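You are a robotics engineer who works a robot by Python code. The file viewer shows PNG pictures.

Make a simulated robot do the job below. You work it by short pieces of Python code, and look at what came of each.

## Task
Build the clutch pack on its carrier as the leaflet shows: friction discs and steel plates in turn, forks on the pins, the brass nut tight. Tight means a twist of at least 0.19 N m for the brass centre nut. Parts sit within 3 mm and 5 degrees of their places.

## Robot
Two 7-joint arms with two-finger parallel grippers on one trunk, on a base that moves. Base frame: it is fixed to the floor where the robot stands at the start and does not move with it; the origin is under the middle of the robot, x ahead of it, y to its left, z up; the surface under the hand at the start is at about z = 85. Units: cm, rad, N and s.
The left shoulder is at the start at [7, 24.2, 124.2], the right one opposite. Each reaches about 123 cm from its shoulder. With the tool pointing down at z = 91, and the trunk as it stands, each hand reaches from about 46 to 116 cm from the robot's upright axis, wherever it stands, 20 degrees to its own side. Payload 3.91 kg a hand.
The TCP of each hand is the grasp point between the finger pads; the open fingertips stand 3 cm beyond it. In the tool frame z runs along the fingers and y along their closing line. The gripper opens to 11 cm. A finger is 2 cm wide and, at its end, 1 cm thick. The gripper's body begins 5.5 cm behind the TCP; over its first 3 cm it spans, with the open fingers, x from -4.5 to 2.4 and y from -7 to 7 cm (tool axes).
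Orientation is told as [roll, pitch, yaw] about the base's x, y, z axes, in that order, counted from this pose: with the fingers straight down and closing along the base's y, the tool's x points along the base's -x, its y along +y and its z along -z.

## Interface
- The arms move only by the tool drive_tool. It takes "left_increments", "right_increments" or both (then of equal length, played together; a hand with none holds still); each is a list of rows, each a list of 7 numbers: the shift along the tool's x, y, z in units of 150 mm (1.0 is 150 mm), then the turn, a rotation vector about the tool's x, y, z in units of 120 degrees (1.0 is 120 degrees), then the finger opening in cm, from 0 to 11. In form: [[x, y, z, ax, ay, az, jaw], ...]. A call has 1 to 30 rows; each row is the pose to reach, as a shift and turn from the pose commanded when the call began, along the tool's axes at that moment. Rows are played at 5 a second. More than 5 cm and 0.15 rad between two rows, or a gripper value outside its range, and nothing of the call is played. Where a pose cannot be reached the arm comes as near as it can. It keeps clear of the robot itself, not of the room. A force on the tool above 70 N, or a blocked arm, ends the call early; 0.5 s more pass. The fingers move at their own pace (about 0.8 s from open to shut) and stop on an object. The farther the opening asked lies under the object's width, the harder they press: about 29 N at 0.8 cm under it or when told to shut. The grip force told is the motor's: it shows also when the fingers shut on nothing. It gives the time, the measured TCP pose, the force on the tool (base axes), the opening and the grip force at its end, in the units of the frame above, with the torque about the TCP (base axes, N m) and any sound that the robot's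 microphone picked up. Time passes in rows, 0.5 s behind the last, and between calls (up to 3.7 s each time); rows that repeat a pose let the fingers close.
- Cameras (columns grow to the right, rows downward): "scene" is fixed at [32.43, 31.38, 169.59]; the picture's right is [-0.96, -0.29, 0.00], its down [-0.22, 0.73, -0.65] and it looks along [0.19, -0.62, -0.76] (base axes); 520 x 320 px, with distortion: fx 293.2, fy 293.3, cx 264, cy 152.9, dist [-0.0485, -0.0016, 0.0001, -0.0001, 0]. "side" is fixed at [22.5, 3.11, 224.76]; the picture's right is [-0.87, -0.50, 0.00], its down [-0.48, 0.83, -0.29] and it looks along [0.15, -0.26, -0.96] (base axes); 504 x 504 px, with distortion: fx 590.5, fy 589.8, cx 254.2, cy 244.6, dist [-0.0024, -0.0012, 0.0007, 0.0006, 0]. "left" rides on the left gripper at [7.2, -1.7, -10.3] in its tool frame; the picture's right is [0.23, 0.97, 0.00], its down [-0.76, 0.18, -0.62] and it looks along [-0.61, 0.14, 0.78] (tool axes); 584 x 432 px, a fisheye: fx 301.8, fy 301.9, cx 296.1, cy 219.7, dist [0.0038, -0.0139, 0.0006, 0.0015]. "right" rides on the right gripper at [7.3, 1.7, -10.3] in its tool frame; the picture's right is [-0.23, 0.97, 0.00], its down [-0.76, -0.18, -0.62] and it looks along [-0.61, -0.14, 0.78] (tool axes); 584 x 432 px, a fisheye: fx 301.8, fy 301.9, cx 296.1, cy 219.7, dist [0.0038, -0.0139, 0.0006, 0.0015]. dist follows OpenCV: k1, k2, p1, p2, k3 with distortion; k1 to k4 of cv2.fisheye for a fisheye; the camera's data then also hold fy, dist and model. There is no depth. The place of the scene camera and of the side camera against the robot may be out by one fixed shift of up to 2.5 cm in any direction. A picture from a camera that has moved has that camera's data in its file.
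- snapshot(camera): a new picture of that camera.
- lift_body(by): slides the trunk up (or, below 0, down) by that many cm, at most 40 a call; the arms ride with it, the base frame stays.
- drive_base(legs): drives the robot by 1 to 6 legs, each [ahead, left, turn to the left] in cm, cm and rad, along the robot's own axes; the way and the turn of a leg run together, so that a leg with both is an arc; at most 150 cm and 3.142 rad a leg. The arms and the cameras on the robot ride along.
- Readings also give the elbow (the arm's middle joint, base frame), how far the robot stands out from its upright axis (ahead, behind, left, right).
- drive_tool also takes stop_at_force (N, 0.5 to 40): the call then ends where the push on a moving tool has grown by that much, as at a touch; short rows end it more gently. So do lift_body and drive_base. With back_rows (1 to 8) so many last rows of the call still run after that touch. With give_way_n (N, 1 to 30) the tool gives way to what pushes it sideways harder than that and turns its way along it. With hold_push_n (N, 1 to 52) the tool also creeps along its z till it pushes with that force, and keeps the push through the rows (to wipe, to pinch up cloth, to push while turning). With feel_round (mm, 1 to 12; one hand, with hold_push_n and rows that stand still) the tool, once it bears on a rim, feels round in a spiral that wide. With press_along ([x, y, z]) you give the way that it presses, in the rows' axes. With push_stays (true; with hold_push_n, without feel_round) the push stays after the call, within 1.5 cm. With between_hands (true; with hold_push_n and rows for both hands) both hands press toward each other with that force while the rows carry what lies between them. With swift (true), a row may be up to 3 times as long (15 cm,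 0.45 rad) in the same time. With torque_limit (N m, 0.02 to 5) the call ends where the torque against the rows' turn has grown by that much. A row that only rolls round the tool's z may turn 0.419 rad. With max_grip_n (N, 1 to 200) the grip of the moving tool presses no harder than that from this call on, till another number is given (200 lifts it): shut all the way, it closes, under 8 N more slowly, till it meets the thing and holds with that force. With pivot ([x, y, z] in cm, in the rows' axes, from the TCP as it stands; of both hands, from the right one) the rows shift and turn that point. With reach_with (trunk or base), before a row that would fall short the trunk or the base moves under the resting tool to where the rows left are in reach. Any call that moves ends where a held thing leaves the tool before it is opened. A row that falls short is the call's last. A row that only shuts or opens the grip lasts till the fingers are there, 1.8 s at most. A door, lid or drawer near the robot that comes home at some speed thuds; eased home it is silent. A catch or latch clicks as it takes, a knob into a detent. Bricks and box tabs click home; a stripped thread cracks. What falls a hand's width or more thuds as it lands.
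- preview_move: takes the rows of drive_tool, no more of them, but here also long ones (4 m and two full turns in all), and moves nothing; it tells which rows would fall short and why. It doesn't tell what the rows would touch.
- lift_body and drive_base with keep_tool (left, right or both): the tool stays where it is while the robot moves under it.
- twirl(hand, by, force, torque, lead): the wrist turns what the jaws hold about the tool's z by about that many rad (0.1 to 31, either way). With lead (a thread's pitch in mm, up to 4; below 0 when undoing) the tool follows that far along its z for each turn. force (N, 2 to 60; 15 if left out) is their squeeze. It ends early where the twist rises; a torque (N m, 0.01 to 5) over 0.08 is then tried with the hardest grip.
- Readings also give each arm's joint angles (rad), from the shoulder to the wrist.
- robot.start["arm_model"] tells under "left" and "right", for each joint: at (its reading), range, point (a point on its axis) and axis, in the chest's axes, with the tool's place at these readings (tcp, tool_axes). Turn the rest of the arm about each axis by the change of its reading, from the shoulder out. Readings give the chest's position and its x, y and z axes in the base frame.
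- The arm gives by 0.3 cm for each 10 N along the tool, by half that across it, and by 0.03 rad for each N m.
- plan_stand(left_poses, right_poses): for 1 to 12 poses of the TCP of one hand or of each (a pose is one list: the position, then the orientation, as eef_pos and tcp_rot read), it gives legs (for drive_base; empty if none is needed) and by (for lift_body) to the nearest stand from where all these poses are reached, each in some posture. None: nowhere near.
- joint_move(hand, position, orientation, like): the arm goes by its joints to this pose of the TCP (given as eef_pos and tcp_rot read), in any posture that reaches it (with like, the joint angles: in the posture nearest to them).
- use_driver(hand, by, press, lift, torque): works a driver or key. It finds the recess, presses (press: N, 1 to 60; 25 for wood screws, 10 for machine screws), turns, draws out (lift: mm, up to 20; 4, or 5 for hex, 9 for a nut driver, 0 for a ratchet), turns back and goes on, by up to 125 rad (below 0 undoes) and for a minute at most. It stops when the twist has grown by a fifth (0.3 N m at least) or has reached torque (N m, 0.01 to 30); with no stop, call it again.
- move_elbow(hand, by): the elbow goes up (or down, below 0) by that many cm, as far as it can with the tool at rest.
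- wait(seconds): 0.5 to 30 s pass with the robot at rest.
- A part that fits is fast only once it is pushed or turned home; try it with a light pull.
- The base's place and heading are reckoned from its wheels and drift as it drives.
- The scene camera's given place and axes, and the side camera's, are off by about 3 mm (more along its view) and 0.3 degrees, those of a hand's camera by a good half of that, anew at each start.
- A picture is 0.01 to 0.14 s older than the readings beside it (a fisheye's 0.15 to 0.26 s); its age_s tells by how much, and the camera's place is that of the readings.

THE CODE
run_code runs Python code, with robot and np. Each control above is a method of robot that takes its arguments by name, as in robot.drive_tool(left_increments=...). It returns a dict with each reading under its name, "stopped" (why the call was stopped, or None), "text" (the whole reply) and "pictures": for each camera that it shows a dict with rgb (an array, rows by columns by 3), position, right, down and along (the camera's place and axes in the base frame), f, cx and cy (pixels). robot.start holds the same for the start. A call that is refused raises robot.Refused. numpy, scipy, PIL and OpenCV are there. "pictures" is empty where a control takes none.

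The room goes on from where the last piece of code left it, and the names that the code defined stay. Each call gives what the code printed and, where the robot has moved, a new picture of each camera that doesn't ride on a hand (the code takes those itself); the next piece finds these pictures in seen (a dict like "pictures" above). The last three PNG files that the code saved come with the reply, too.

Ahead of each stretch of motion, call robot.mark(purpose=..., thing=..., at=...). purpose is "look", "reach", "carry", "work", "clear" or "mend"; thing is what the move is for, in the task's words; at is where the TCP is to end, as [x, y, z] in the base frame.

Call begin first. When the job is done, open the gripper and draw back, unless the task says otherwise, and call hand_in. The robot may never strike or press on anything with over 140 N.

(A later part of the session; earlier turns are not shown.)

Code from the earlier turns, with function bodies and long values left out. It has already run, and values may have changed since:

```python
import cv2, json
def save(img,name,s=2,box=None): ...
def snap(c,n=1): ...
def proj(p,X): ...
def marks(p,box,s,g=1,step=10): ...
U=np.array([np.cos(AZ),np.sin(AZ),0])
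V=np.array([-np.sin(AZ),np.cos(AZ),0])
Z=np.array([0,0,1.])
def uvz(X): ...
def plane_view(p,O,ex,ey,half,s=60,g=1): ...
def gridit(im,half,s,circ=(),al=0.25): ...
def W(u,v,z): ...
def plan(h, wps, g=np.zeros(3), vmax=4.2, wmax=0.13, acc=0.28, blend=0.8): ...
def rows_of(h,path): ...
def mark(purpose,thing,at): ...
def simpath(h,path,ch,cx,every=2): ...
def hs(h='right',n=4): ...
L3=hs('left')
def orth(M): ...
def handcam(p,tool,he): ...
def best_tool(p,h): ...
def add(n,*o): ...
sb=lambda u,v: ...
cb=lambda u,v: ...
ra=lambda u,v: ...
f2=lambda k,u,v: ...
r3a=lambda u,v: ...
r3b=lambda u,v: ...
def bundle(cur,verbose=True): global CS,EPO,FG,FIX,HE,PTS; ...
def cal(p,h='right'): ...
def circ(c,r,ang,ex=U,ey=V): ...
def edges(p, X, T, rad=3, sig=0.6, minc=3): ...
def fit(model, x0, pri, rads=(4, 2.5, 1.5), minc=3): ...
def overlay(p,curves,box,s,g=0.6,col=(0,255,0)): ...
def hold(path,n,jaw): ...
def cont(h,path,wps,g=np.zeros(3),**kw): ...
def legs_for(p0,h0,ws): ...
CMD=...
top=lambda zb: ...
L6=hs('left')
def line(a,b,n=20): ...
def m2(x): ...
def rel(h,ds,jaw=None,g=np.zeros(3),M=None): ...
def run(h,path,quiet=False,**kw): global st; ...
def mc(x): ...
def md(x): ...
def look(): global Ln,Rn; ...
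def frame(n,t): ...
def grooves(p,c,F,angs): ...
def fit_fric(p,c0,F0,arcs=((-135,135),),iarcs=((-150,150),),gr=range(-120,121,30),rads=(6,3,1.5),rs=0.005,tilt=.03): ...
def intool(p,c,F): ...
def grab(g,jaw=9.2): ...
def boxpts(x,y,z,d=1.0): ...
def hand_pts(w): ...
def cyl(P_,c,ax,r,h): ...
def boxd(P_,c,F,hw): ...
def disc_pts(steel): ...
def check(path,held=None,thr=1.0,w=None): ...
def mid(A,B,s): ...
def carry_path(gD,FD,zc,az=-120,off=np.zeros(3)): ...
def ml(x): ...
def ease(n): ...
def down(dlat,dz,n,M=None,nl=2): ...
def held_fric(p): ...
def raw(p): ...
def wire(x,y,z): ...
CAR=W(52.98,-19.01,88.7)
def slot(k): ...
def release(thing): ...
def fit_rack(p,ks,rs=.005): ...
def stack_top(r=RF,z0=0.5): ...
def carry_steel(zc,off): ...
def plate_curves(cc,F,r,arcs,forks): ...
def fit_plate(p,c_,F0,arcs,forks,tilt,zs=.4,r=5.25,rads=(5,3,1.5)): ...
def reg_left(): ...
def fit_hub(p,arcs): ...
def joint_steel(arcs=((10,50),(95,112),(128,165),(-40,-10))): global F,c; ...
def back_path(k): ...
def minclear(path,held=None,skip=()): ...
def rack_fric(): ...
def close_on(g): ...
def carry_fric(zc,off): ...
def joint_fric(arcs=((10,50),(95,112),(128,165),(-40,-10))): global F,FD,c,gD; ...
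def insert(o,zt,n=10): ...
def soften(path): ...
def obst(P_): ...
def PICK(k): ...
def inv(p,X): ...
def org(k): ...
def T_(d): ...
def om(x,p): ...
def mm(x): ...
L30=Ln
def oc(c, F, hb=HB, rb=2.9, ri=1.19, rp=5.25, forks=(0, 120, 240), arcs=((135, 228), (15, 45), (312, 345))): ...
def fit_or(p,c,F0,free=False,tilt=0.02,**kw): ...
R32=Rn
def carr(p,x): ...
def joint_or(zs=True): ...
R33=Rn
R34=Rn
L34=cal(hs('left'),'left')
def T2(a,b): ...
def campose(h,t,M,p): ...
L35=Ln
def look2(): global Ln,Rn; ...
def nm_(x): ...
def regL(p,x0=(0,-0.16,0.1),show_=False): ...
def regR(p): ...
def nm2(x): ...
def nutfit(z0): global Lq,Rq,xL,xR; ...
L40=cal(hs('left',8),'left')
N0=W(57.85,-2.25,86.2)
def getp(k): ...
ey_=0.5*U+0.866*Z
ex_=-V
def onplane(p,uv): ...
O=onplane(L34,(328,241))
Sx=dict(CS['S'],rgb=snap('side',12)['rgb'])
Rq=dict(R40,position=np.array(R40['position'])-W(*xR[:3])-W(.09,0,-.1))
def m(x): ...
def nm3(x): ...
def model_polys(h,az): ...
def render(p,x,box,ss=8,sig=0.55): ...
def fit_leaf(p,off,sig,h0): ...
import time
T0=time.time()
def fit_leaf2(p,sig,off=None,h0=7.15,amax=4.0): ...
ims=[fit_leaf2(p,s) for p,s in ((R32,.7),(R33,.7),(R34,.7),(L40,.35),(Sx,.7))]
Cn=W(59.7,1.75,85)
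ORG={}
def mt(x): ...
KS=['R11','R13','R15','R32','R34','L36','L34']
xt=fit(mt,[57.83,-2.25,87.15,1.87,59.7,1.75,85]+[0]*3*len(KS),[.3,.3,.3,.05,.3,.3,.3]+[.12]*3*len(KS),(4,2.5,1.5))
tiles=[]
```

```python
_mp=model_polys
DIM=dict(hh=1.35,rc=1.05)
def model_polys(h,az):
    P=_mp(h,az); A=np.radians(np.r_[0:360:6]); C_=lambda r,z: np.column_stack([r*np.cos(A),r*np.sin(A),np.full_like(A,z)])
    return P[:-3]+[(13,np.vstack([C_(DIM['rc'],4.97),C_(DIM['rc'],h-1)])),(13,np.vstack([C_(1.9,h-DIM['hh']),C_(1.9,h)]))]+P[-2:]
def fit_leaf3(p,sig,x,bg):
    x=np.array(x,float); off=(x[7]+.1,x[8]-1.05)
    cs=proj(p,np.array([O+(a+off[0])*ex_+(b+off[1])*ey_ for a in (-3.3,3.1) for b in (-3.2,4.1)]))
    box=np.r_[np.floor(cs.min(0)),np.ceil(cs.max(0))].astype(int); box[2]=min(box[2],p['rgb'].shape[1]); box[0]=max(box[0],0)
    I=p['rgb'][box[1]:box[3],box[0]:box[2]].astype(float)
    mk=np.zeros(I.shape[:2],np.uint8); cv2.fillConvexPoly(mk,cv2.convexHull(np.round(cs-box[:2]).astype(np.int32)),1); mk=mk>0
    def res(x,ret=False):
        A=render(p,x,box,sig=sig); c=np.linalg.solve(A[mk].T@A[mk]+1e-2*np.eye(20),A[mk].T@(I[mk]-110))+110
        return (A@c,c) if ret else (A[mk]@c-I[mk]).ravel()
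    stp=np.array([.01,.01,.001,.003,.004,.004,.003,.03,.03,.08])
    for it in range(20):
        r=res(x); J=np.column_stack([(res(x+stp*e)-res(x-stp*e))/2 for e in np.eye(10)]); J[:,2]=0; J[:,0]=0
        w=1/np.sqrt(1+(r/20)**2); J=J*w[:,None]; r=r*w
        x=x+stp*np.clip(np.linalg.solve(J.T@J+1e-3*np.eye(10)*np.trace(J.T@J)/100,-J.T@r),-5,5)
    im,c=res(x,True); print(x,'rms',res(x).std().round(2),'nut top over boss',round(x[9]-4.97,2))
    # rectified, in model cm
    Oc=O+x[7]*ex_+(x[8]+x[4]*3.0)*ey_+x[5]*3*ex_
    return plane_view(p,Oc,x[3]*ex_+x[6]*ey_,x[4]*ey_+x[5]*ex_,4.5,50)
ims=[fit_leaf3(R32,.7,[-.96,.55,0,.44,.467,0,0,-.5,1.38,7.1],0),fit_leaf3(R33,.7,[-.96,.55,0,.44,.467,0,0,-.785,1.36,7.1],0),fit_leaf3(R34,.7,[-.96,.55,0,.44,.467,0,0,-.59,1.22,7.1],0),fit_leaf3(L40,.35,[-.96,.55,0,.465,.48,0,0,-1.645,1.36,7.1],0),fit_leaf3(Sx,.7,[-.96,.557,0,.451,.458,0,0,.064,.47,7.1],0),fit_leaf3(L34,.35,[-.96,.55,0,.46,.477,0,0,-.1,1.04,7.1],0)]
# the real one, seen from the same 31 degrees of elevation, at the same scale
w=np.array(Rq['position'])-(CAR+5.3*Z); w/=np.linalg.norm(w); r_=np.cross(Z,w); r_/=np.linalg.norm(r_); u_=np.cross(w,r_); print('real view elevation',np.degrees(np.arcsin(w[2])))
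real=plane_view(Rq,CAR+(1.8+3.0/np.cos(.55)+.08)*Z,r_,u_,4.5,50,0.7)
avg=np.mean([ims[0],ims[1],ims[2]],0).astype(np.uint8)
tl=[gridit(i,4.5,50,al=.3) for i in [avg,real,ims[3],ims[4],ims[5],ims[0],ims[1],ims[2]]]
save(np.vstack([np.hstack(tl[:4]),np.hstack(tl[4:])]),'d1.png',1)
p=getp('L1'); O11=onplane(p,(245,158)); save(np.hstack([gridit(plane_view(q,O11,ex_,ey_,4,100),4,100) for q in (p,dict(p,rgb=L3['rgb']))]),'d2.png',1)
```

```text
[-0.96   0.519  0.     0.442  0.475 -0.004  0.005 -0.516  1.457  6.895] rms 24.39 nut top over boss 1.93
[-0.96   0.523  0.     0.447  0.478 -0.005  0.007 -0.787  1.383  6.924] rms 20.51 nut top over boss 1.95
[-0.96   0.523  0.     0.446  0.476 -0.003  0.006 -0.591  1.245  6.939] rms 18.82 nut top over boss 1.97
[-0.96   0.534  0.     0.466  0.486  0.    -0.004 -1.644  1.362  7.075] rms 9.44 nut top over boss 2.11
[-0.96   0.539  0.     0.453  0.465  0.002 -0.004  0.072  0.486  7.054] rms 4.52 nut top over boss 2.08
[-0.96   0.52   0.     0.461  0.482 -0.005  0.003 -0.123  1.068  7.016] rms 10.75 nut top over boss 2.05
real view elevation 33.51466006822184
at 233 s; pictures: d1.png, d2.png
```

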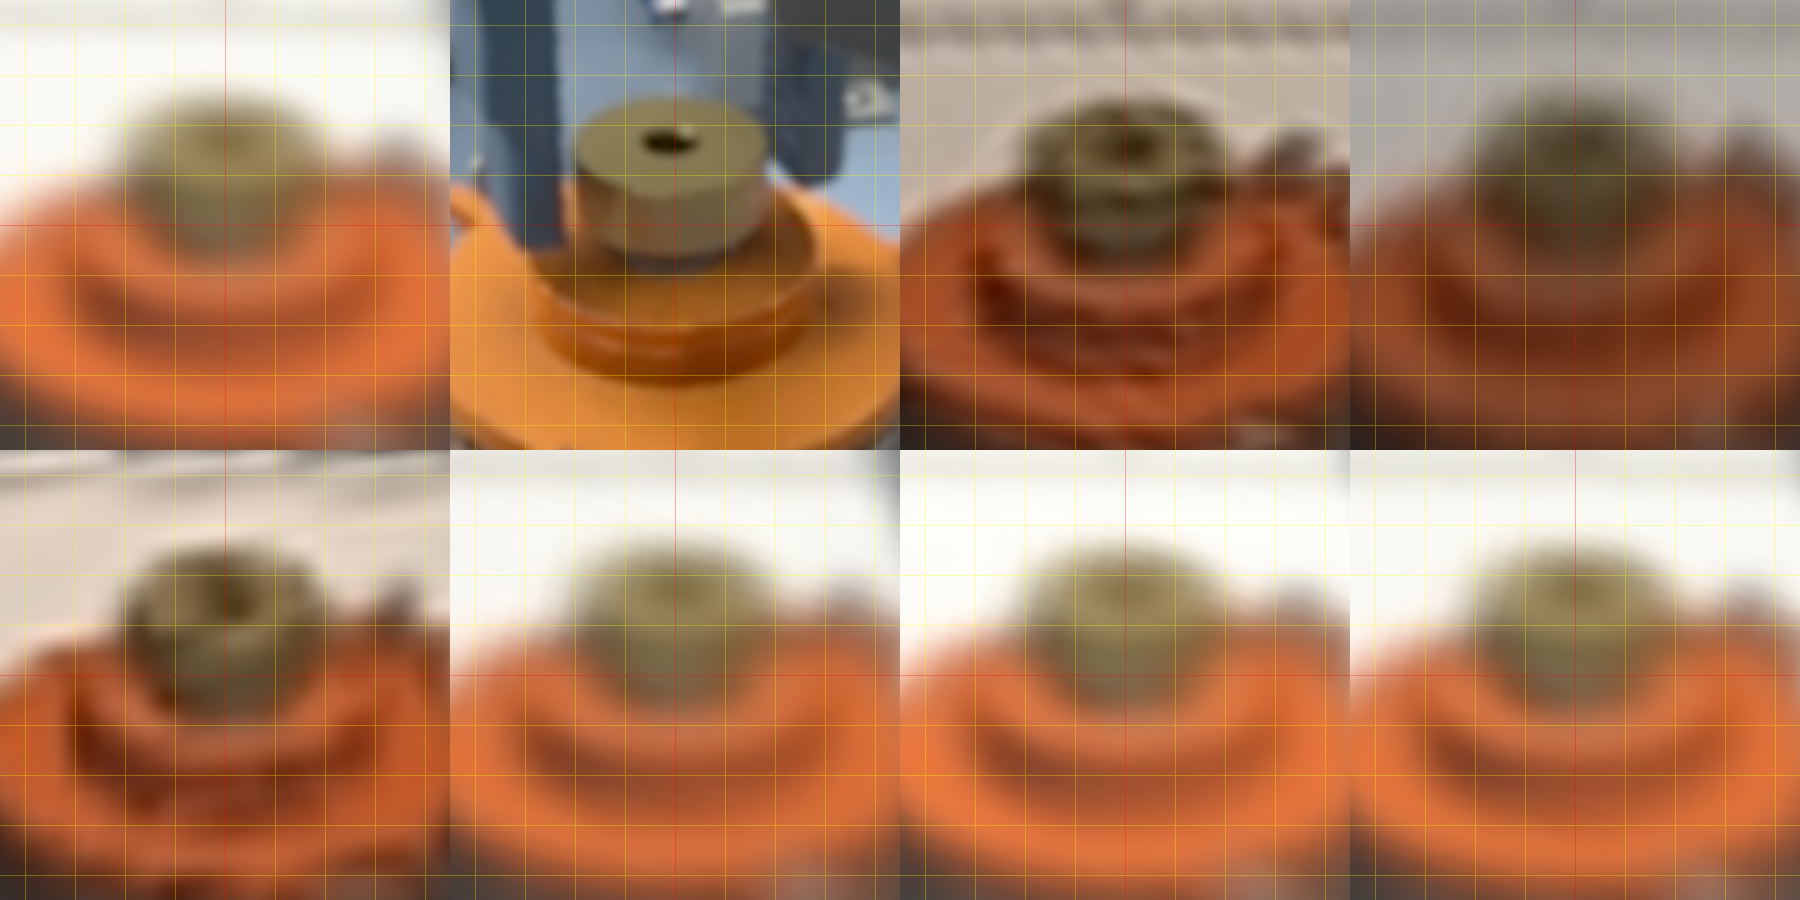

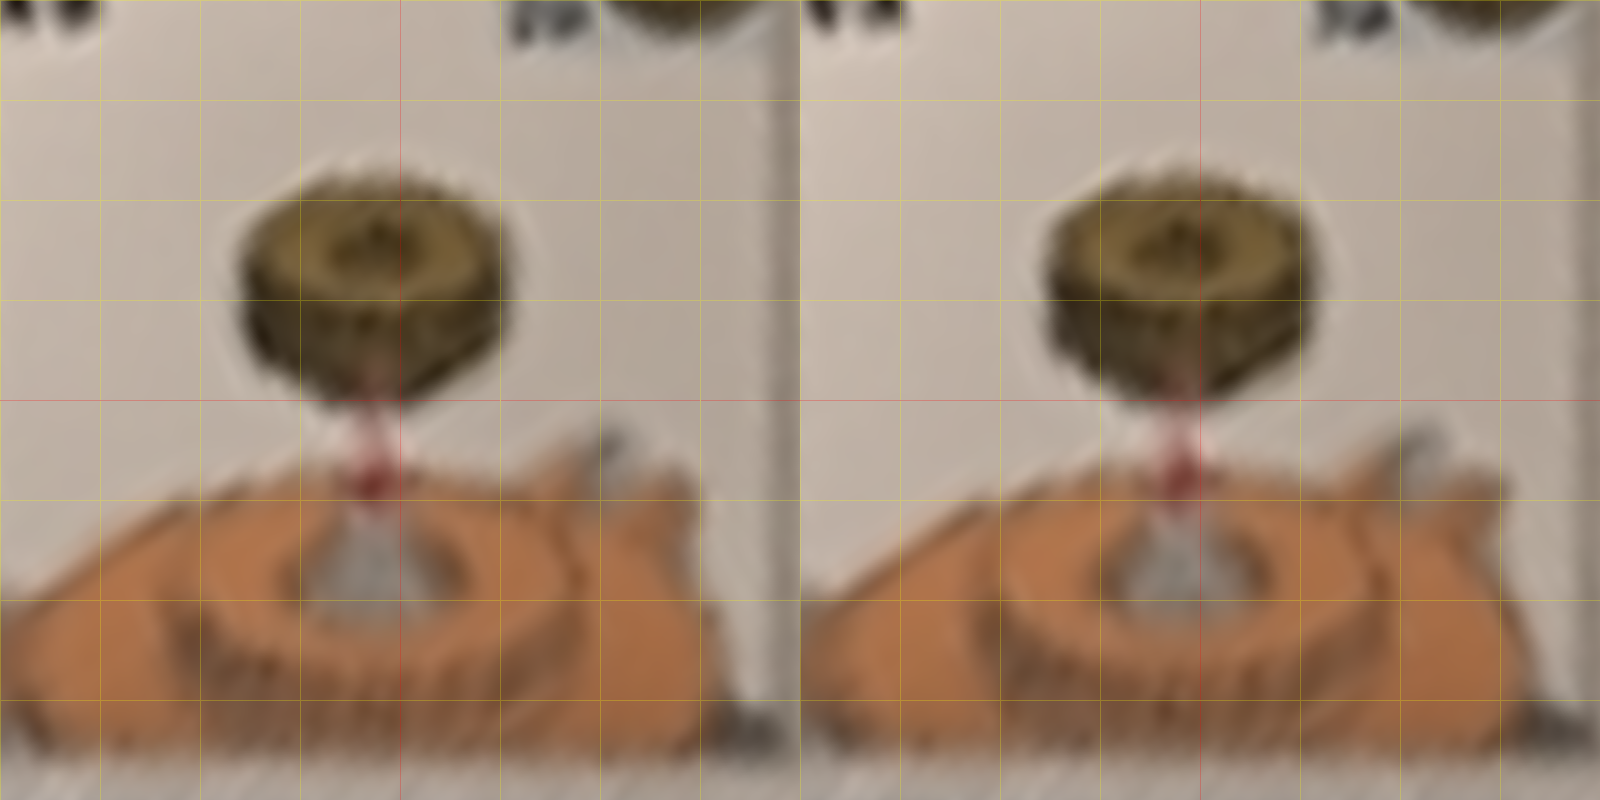

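```python
t0,M0=CMD['left']; j=5.8
te=t0+W(-3,9,15)
pl=plan('left',[(t0+3.5*Z,M0,j,0.6),(te,M0,j)],blend=0.5)
print(robot.preview_move(left_increments=rows_of('left',pl))['text'],[uvz(t-t0).round(2) for t,_,_ in pl[:4]])
assert np.linalg.norm((pl[1][0]-t0)[:2])<0.3
mark('clear','brass nut',te)
run('left',pl)
look2()
S=snap('side',6); C=snap('scene',6)
save(np.hstack([marks(S,(235,180,335,280),7,0.8),marks(C,(265,110,335,180),10,0.8)]),'d1.png',1)
```

```text
every row is in reach [array([-0.  ,  0.  ,  0.32]), array([-0.01,  0.02,  1.27]), array([-0.08,  0.24,  2.91]), array([-0.54,  1.61,  5.49])]
t 235.6 stopped None chest [-9.4, 20.08, 146.11]
left uvz [ 50.004 -10.022 113.02 ] [41.86, -29.13, 113.02] [0.001, -0.006, 1.34] F [-0.1, 0.1, -0.4] T [-0.02, 0.0, 0.02] w 5.75 0.1 
   q [1.471, 0.113, -1.705, 1.604, -1.682, 1.429, 0.152] elbow [ 44.  40. 140.]
  > left joints allow a turn about the tool's z of: [3.142, -3.142]
  > stops so far: 1
   rows 9 err uvz [ 0.07  -0.155  0.02 ] [ 0.001 -0.001  0.004]
at 236 s; pictures: scene, side, l.png, r.png, d1.png
```

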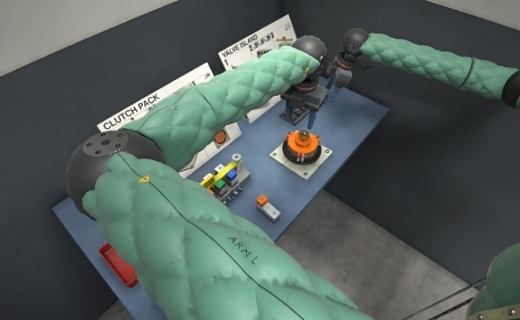

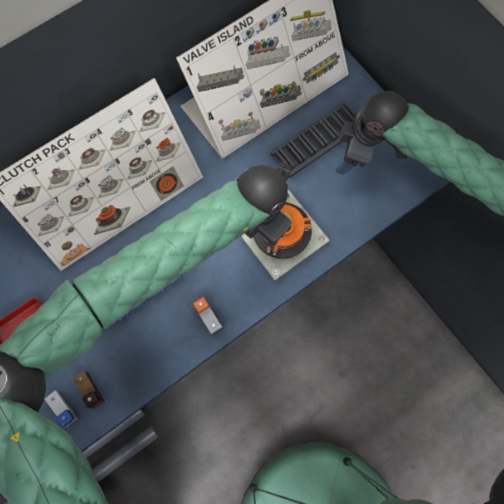

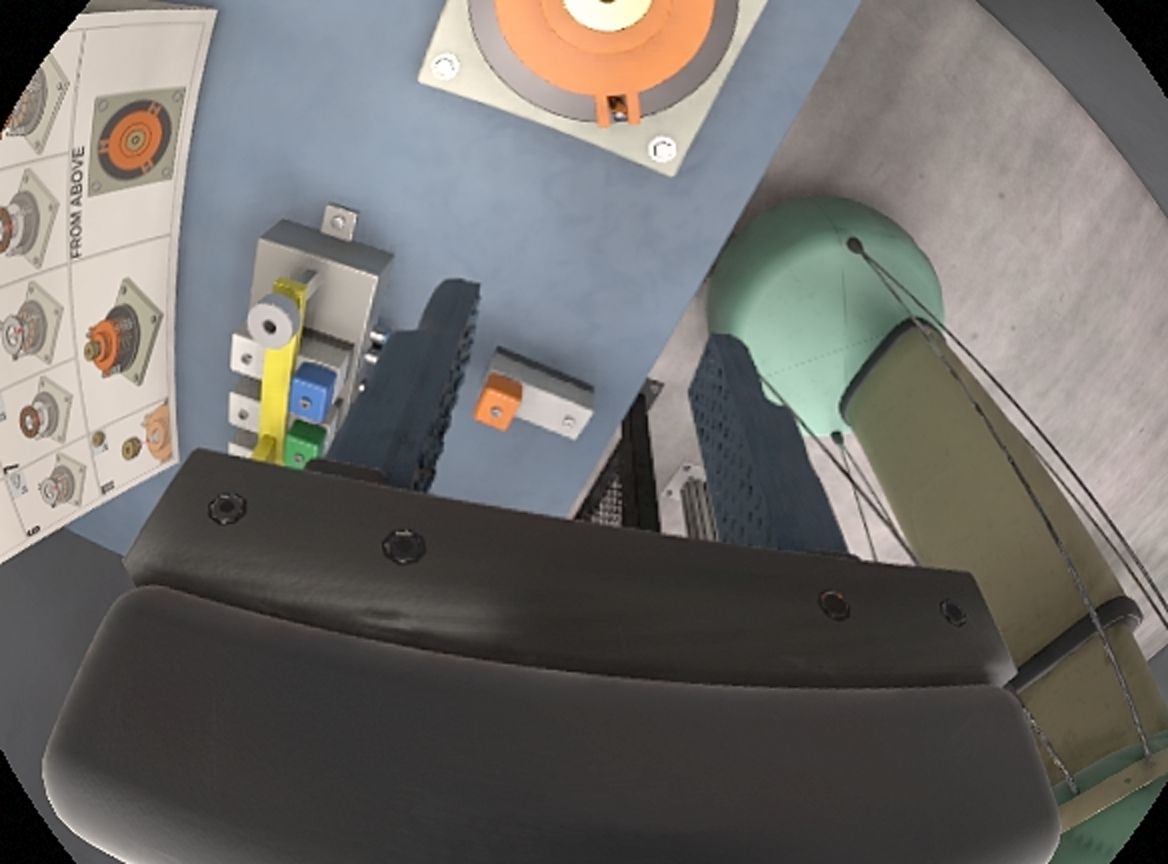

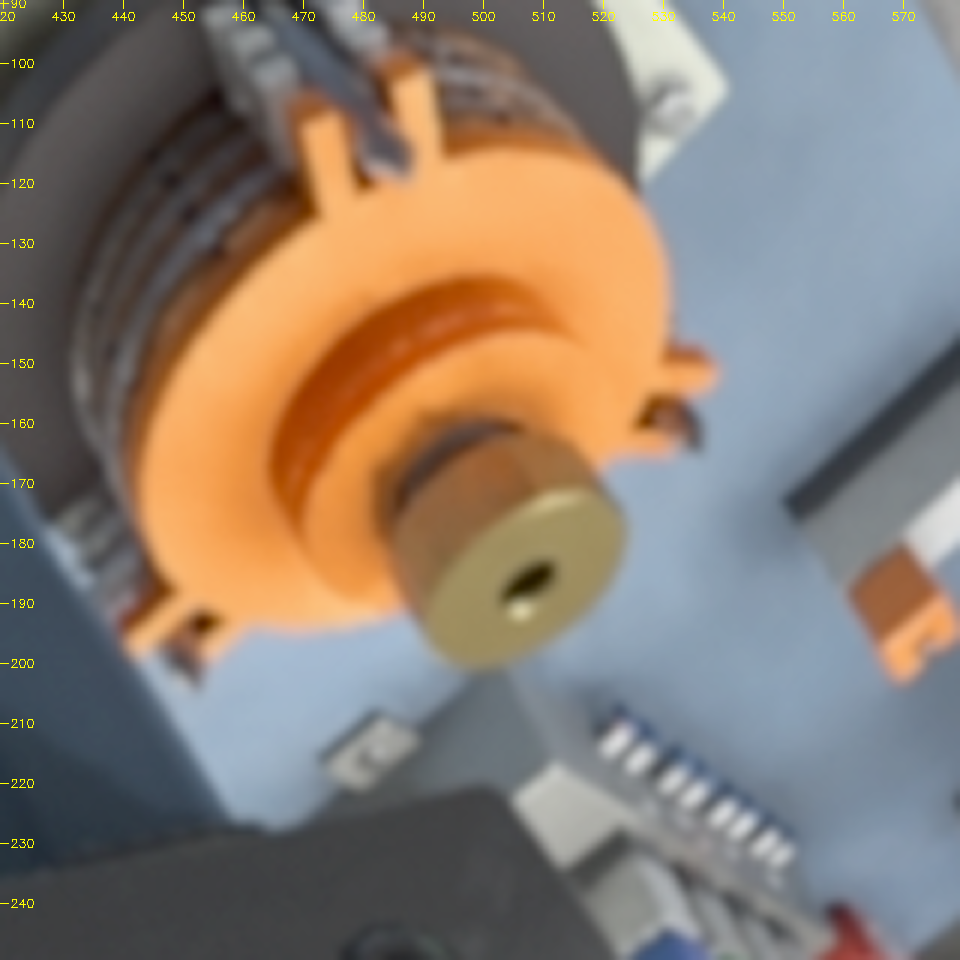

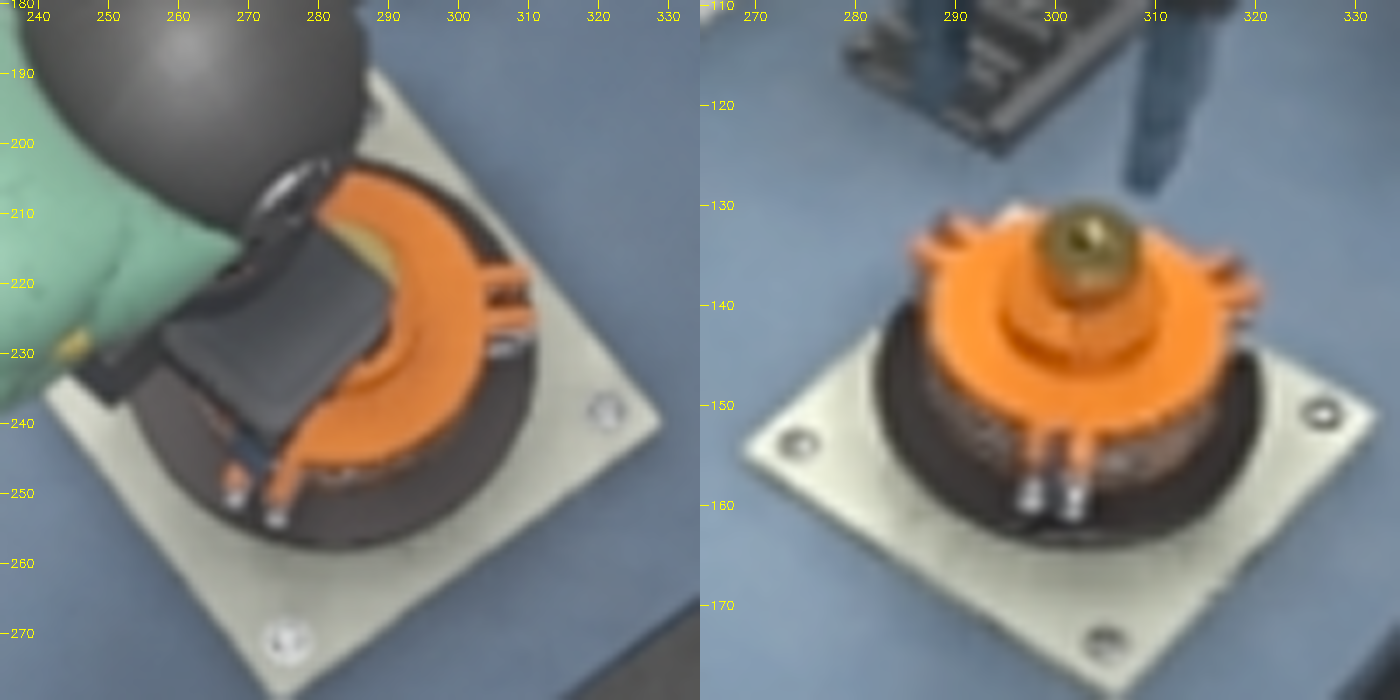

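```python
R41=cal(hs('right',12))
def mf(x):
    c=CAR+W(*x[:3])
    return [(R41,circ(c+5*Z,2.97,np.r_[200:320:4])),(R41,circ(c+(5-x[4])*Z,2.99,np.r_[200:320:4])),(R41,circ(c+(5-x[4])*Z,5.22,np.r_[135:185:3])),(R41,circ(c+(5-x[4])*Z,5.22,np.r_[15:40:3])),(R41,circ(c+(5+x[3])*Z+x[5]*U,1.87,np.r_[0:360:6]))]
x=fit(mf,[.2,0,.15,2.2,1.47,0],[.3,.3,.3,.3,.05,.1],(3,2,1.5)); print('nut top over boss',x[3])
s0=robot.start['pictures']['side']['rgb']
save(np.hstack([s0,S['rgb']]),'d1.png',1.6)
```

```text
fit [ 0.301  0.41  -0.184  2.355  1.313 -0.024] sd [0.009 0.039 0.031 0.013 0.01  0.012] n 146 med px 0.14
nut top over boss 2.3554296856400248
at 236 s; pictures: d1.png
```

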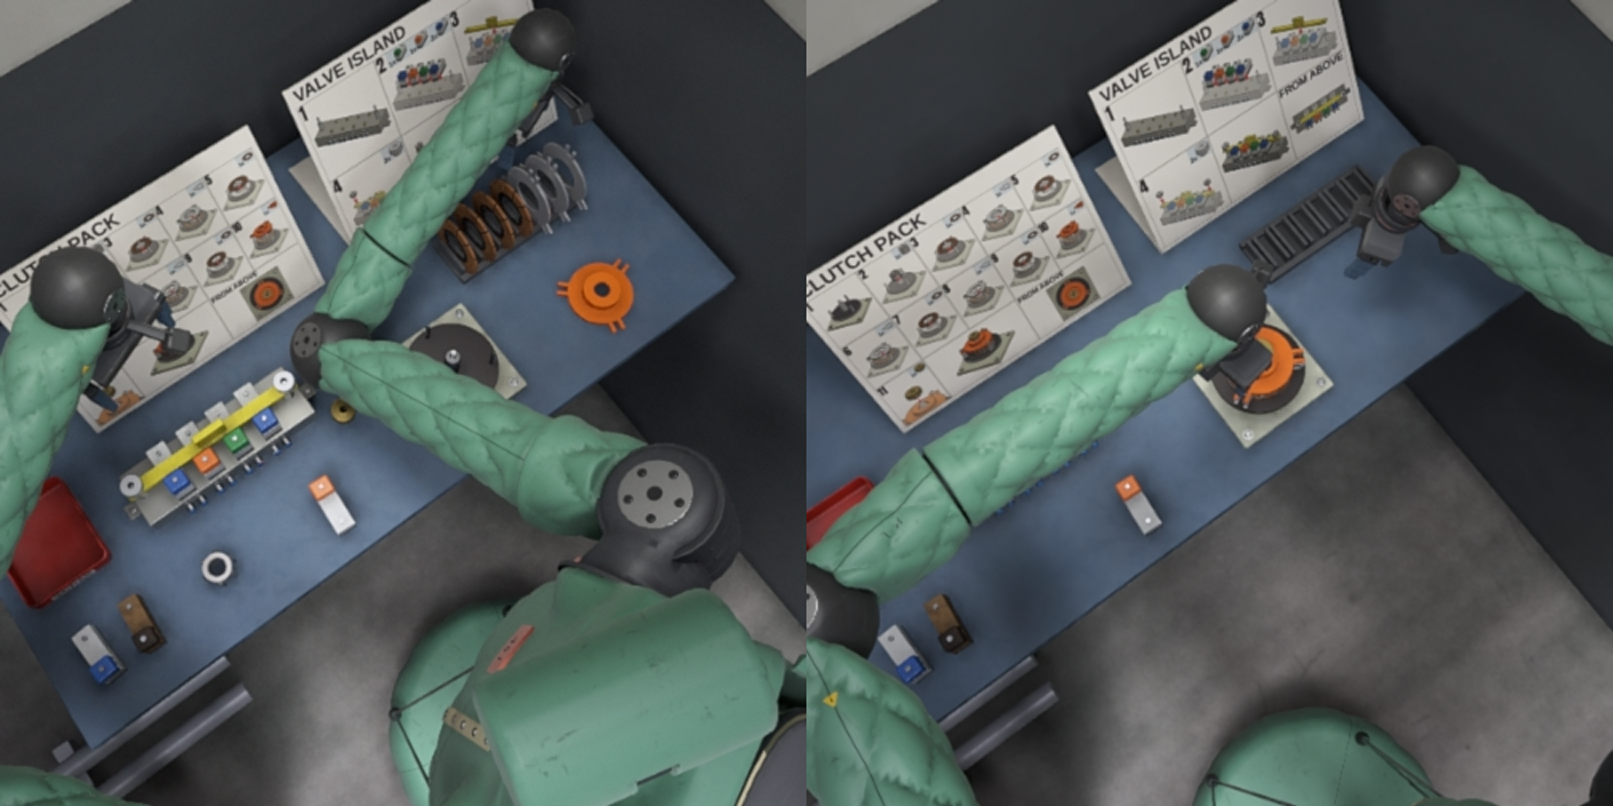

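Request:
hand_in()

```text
Handed in.
```

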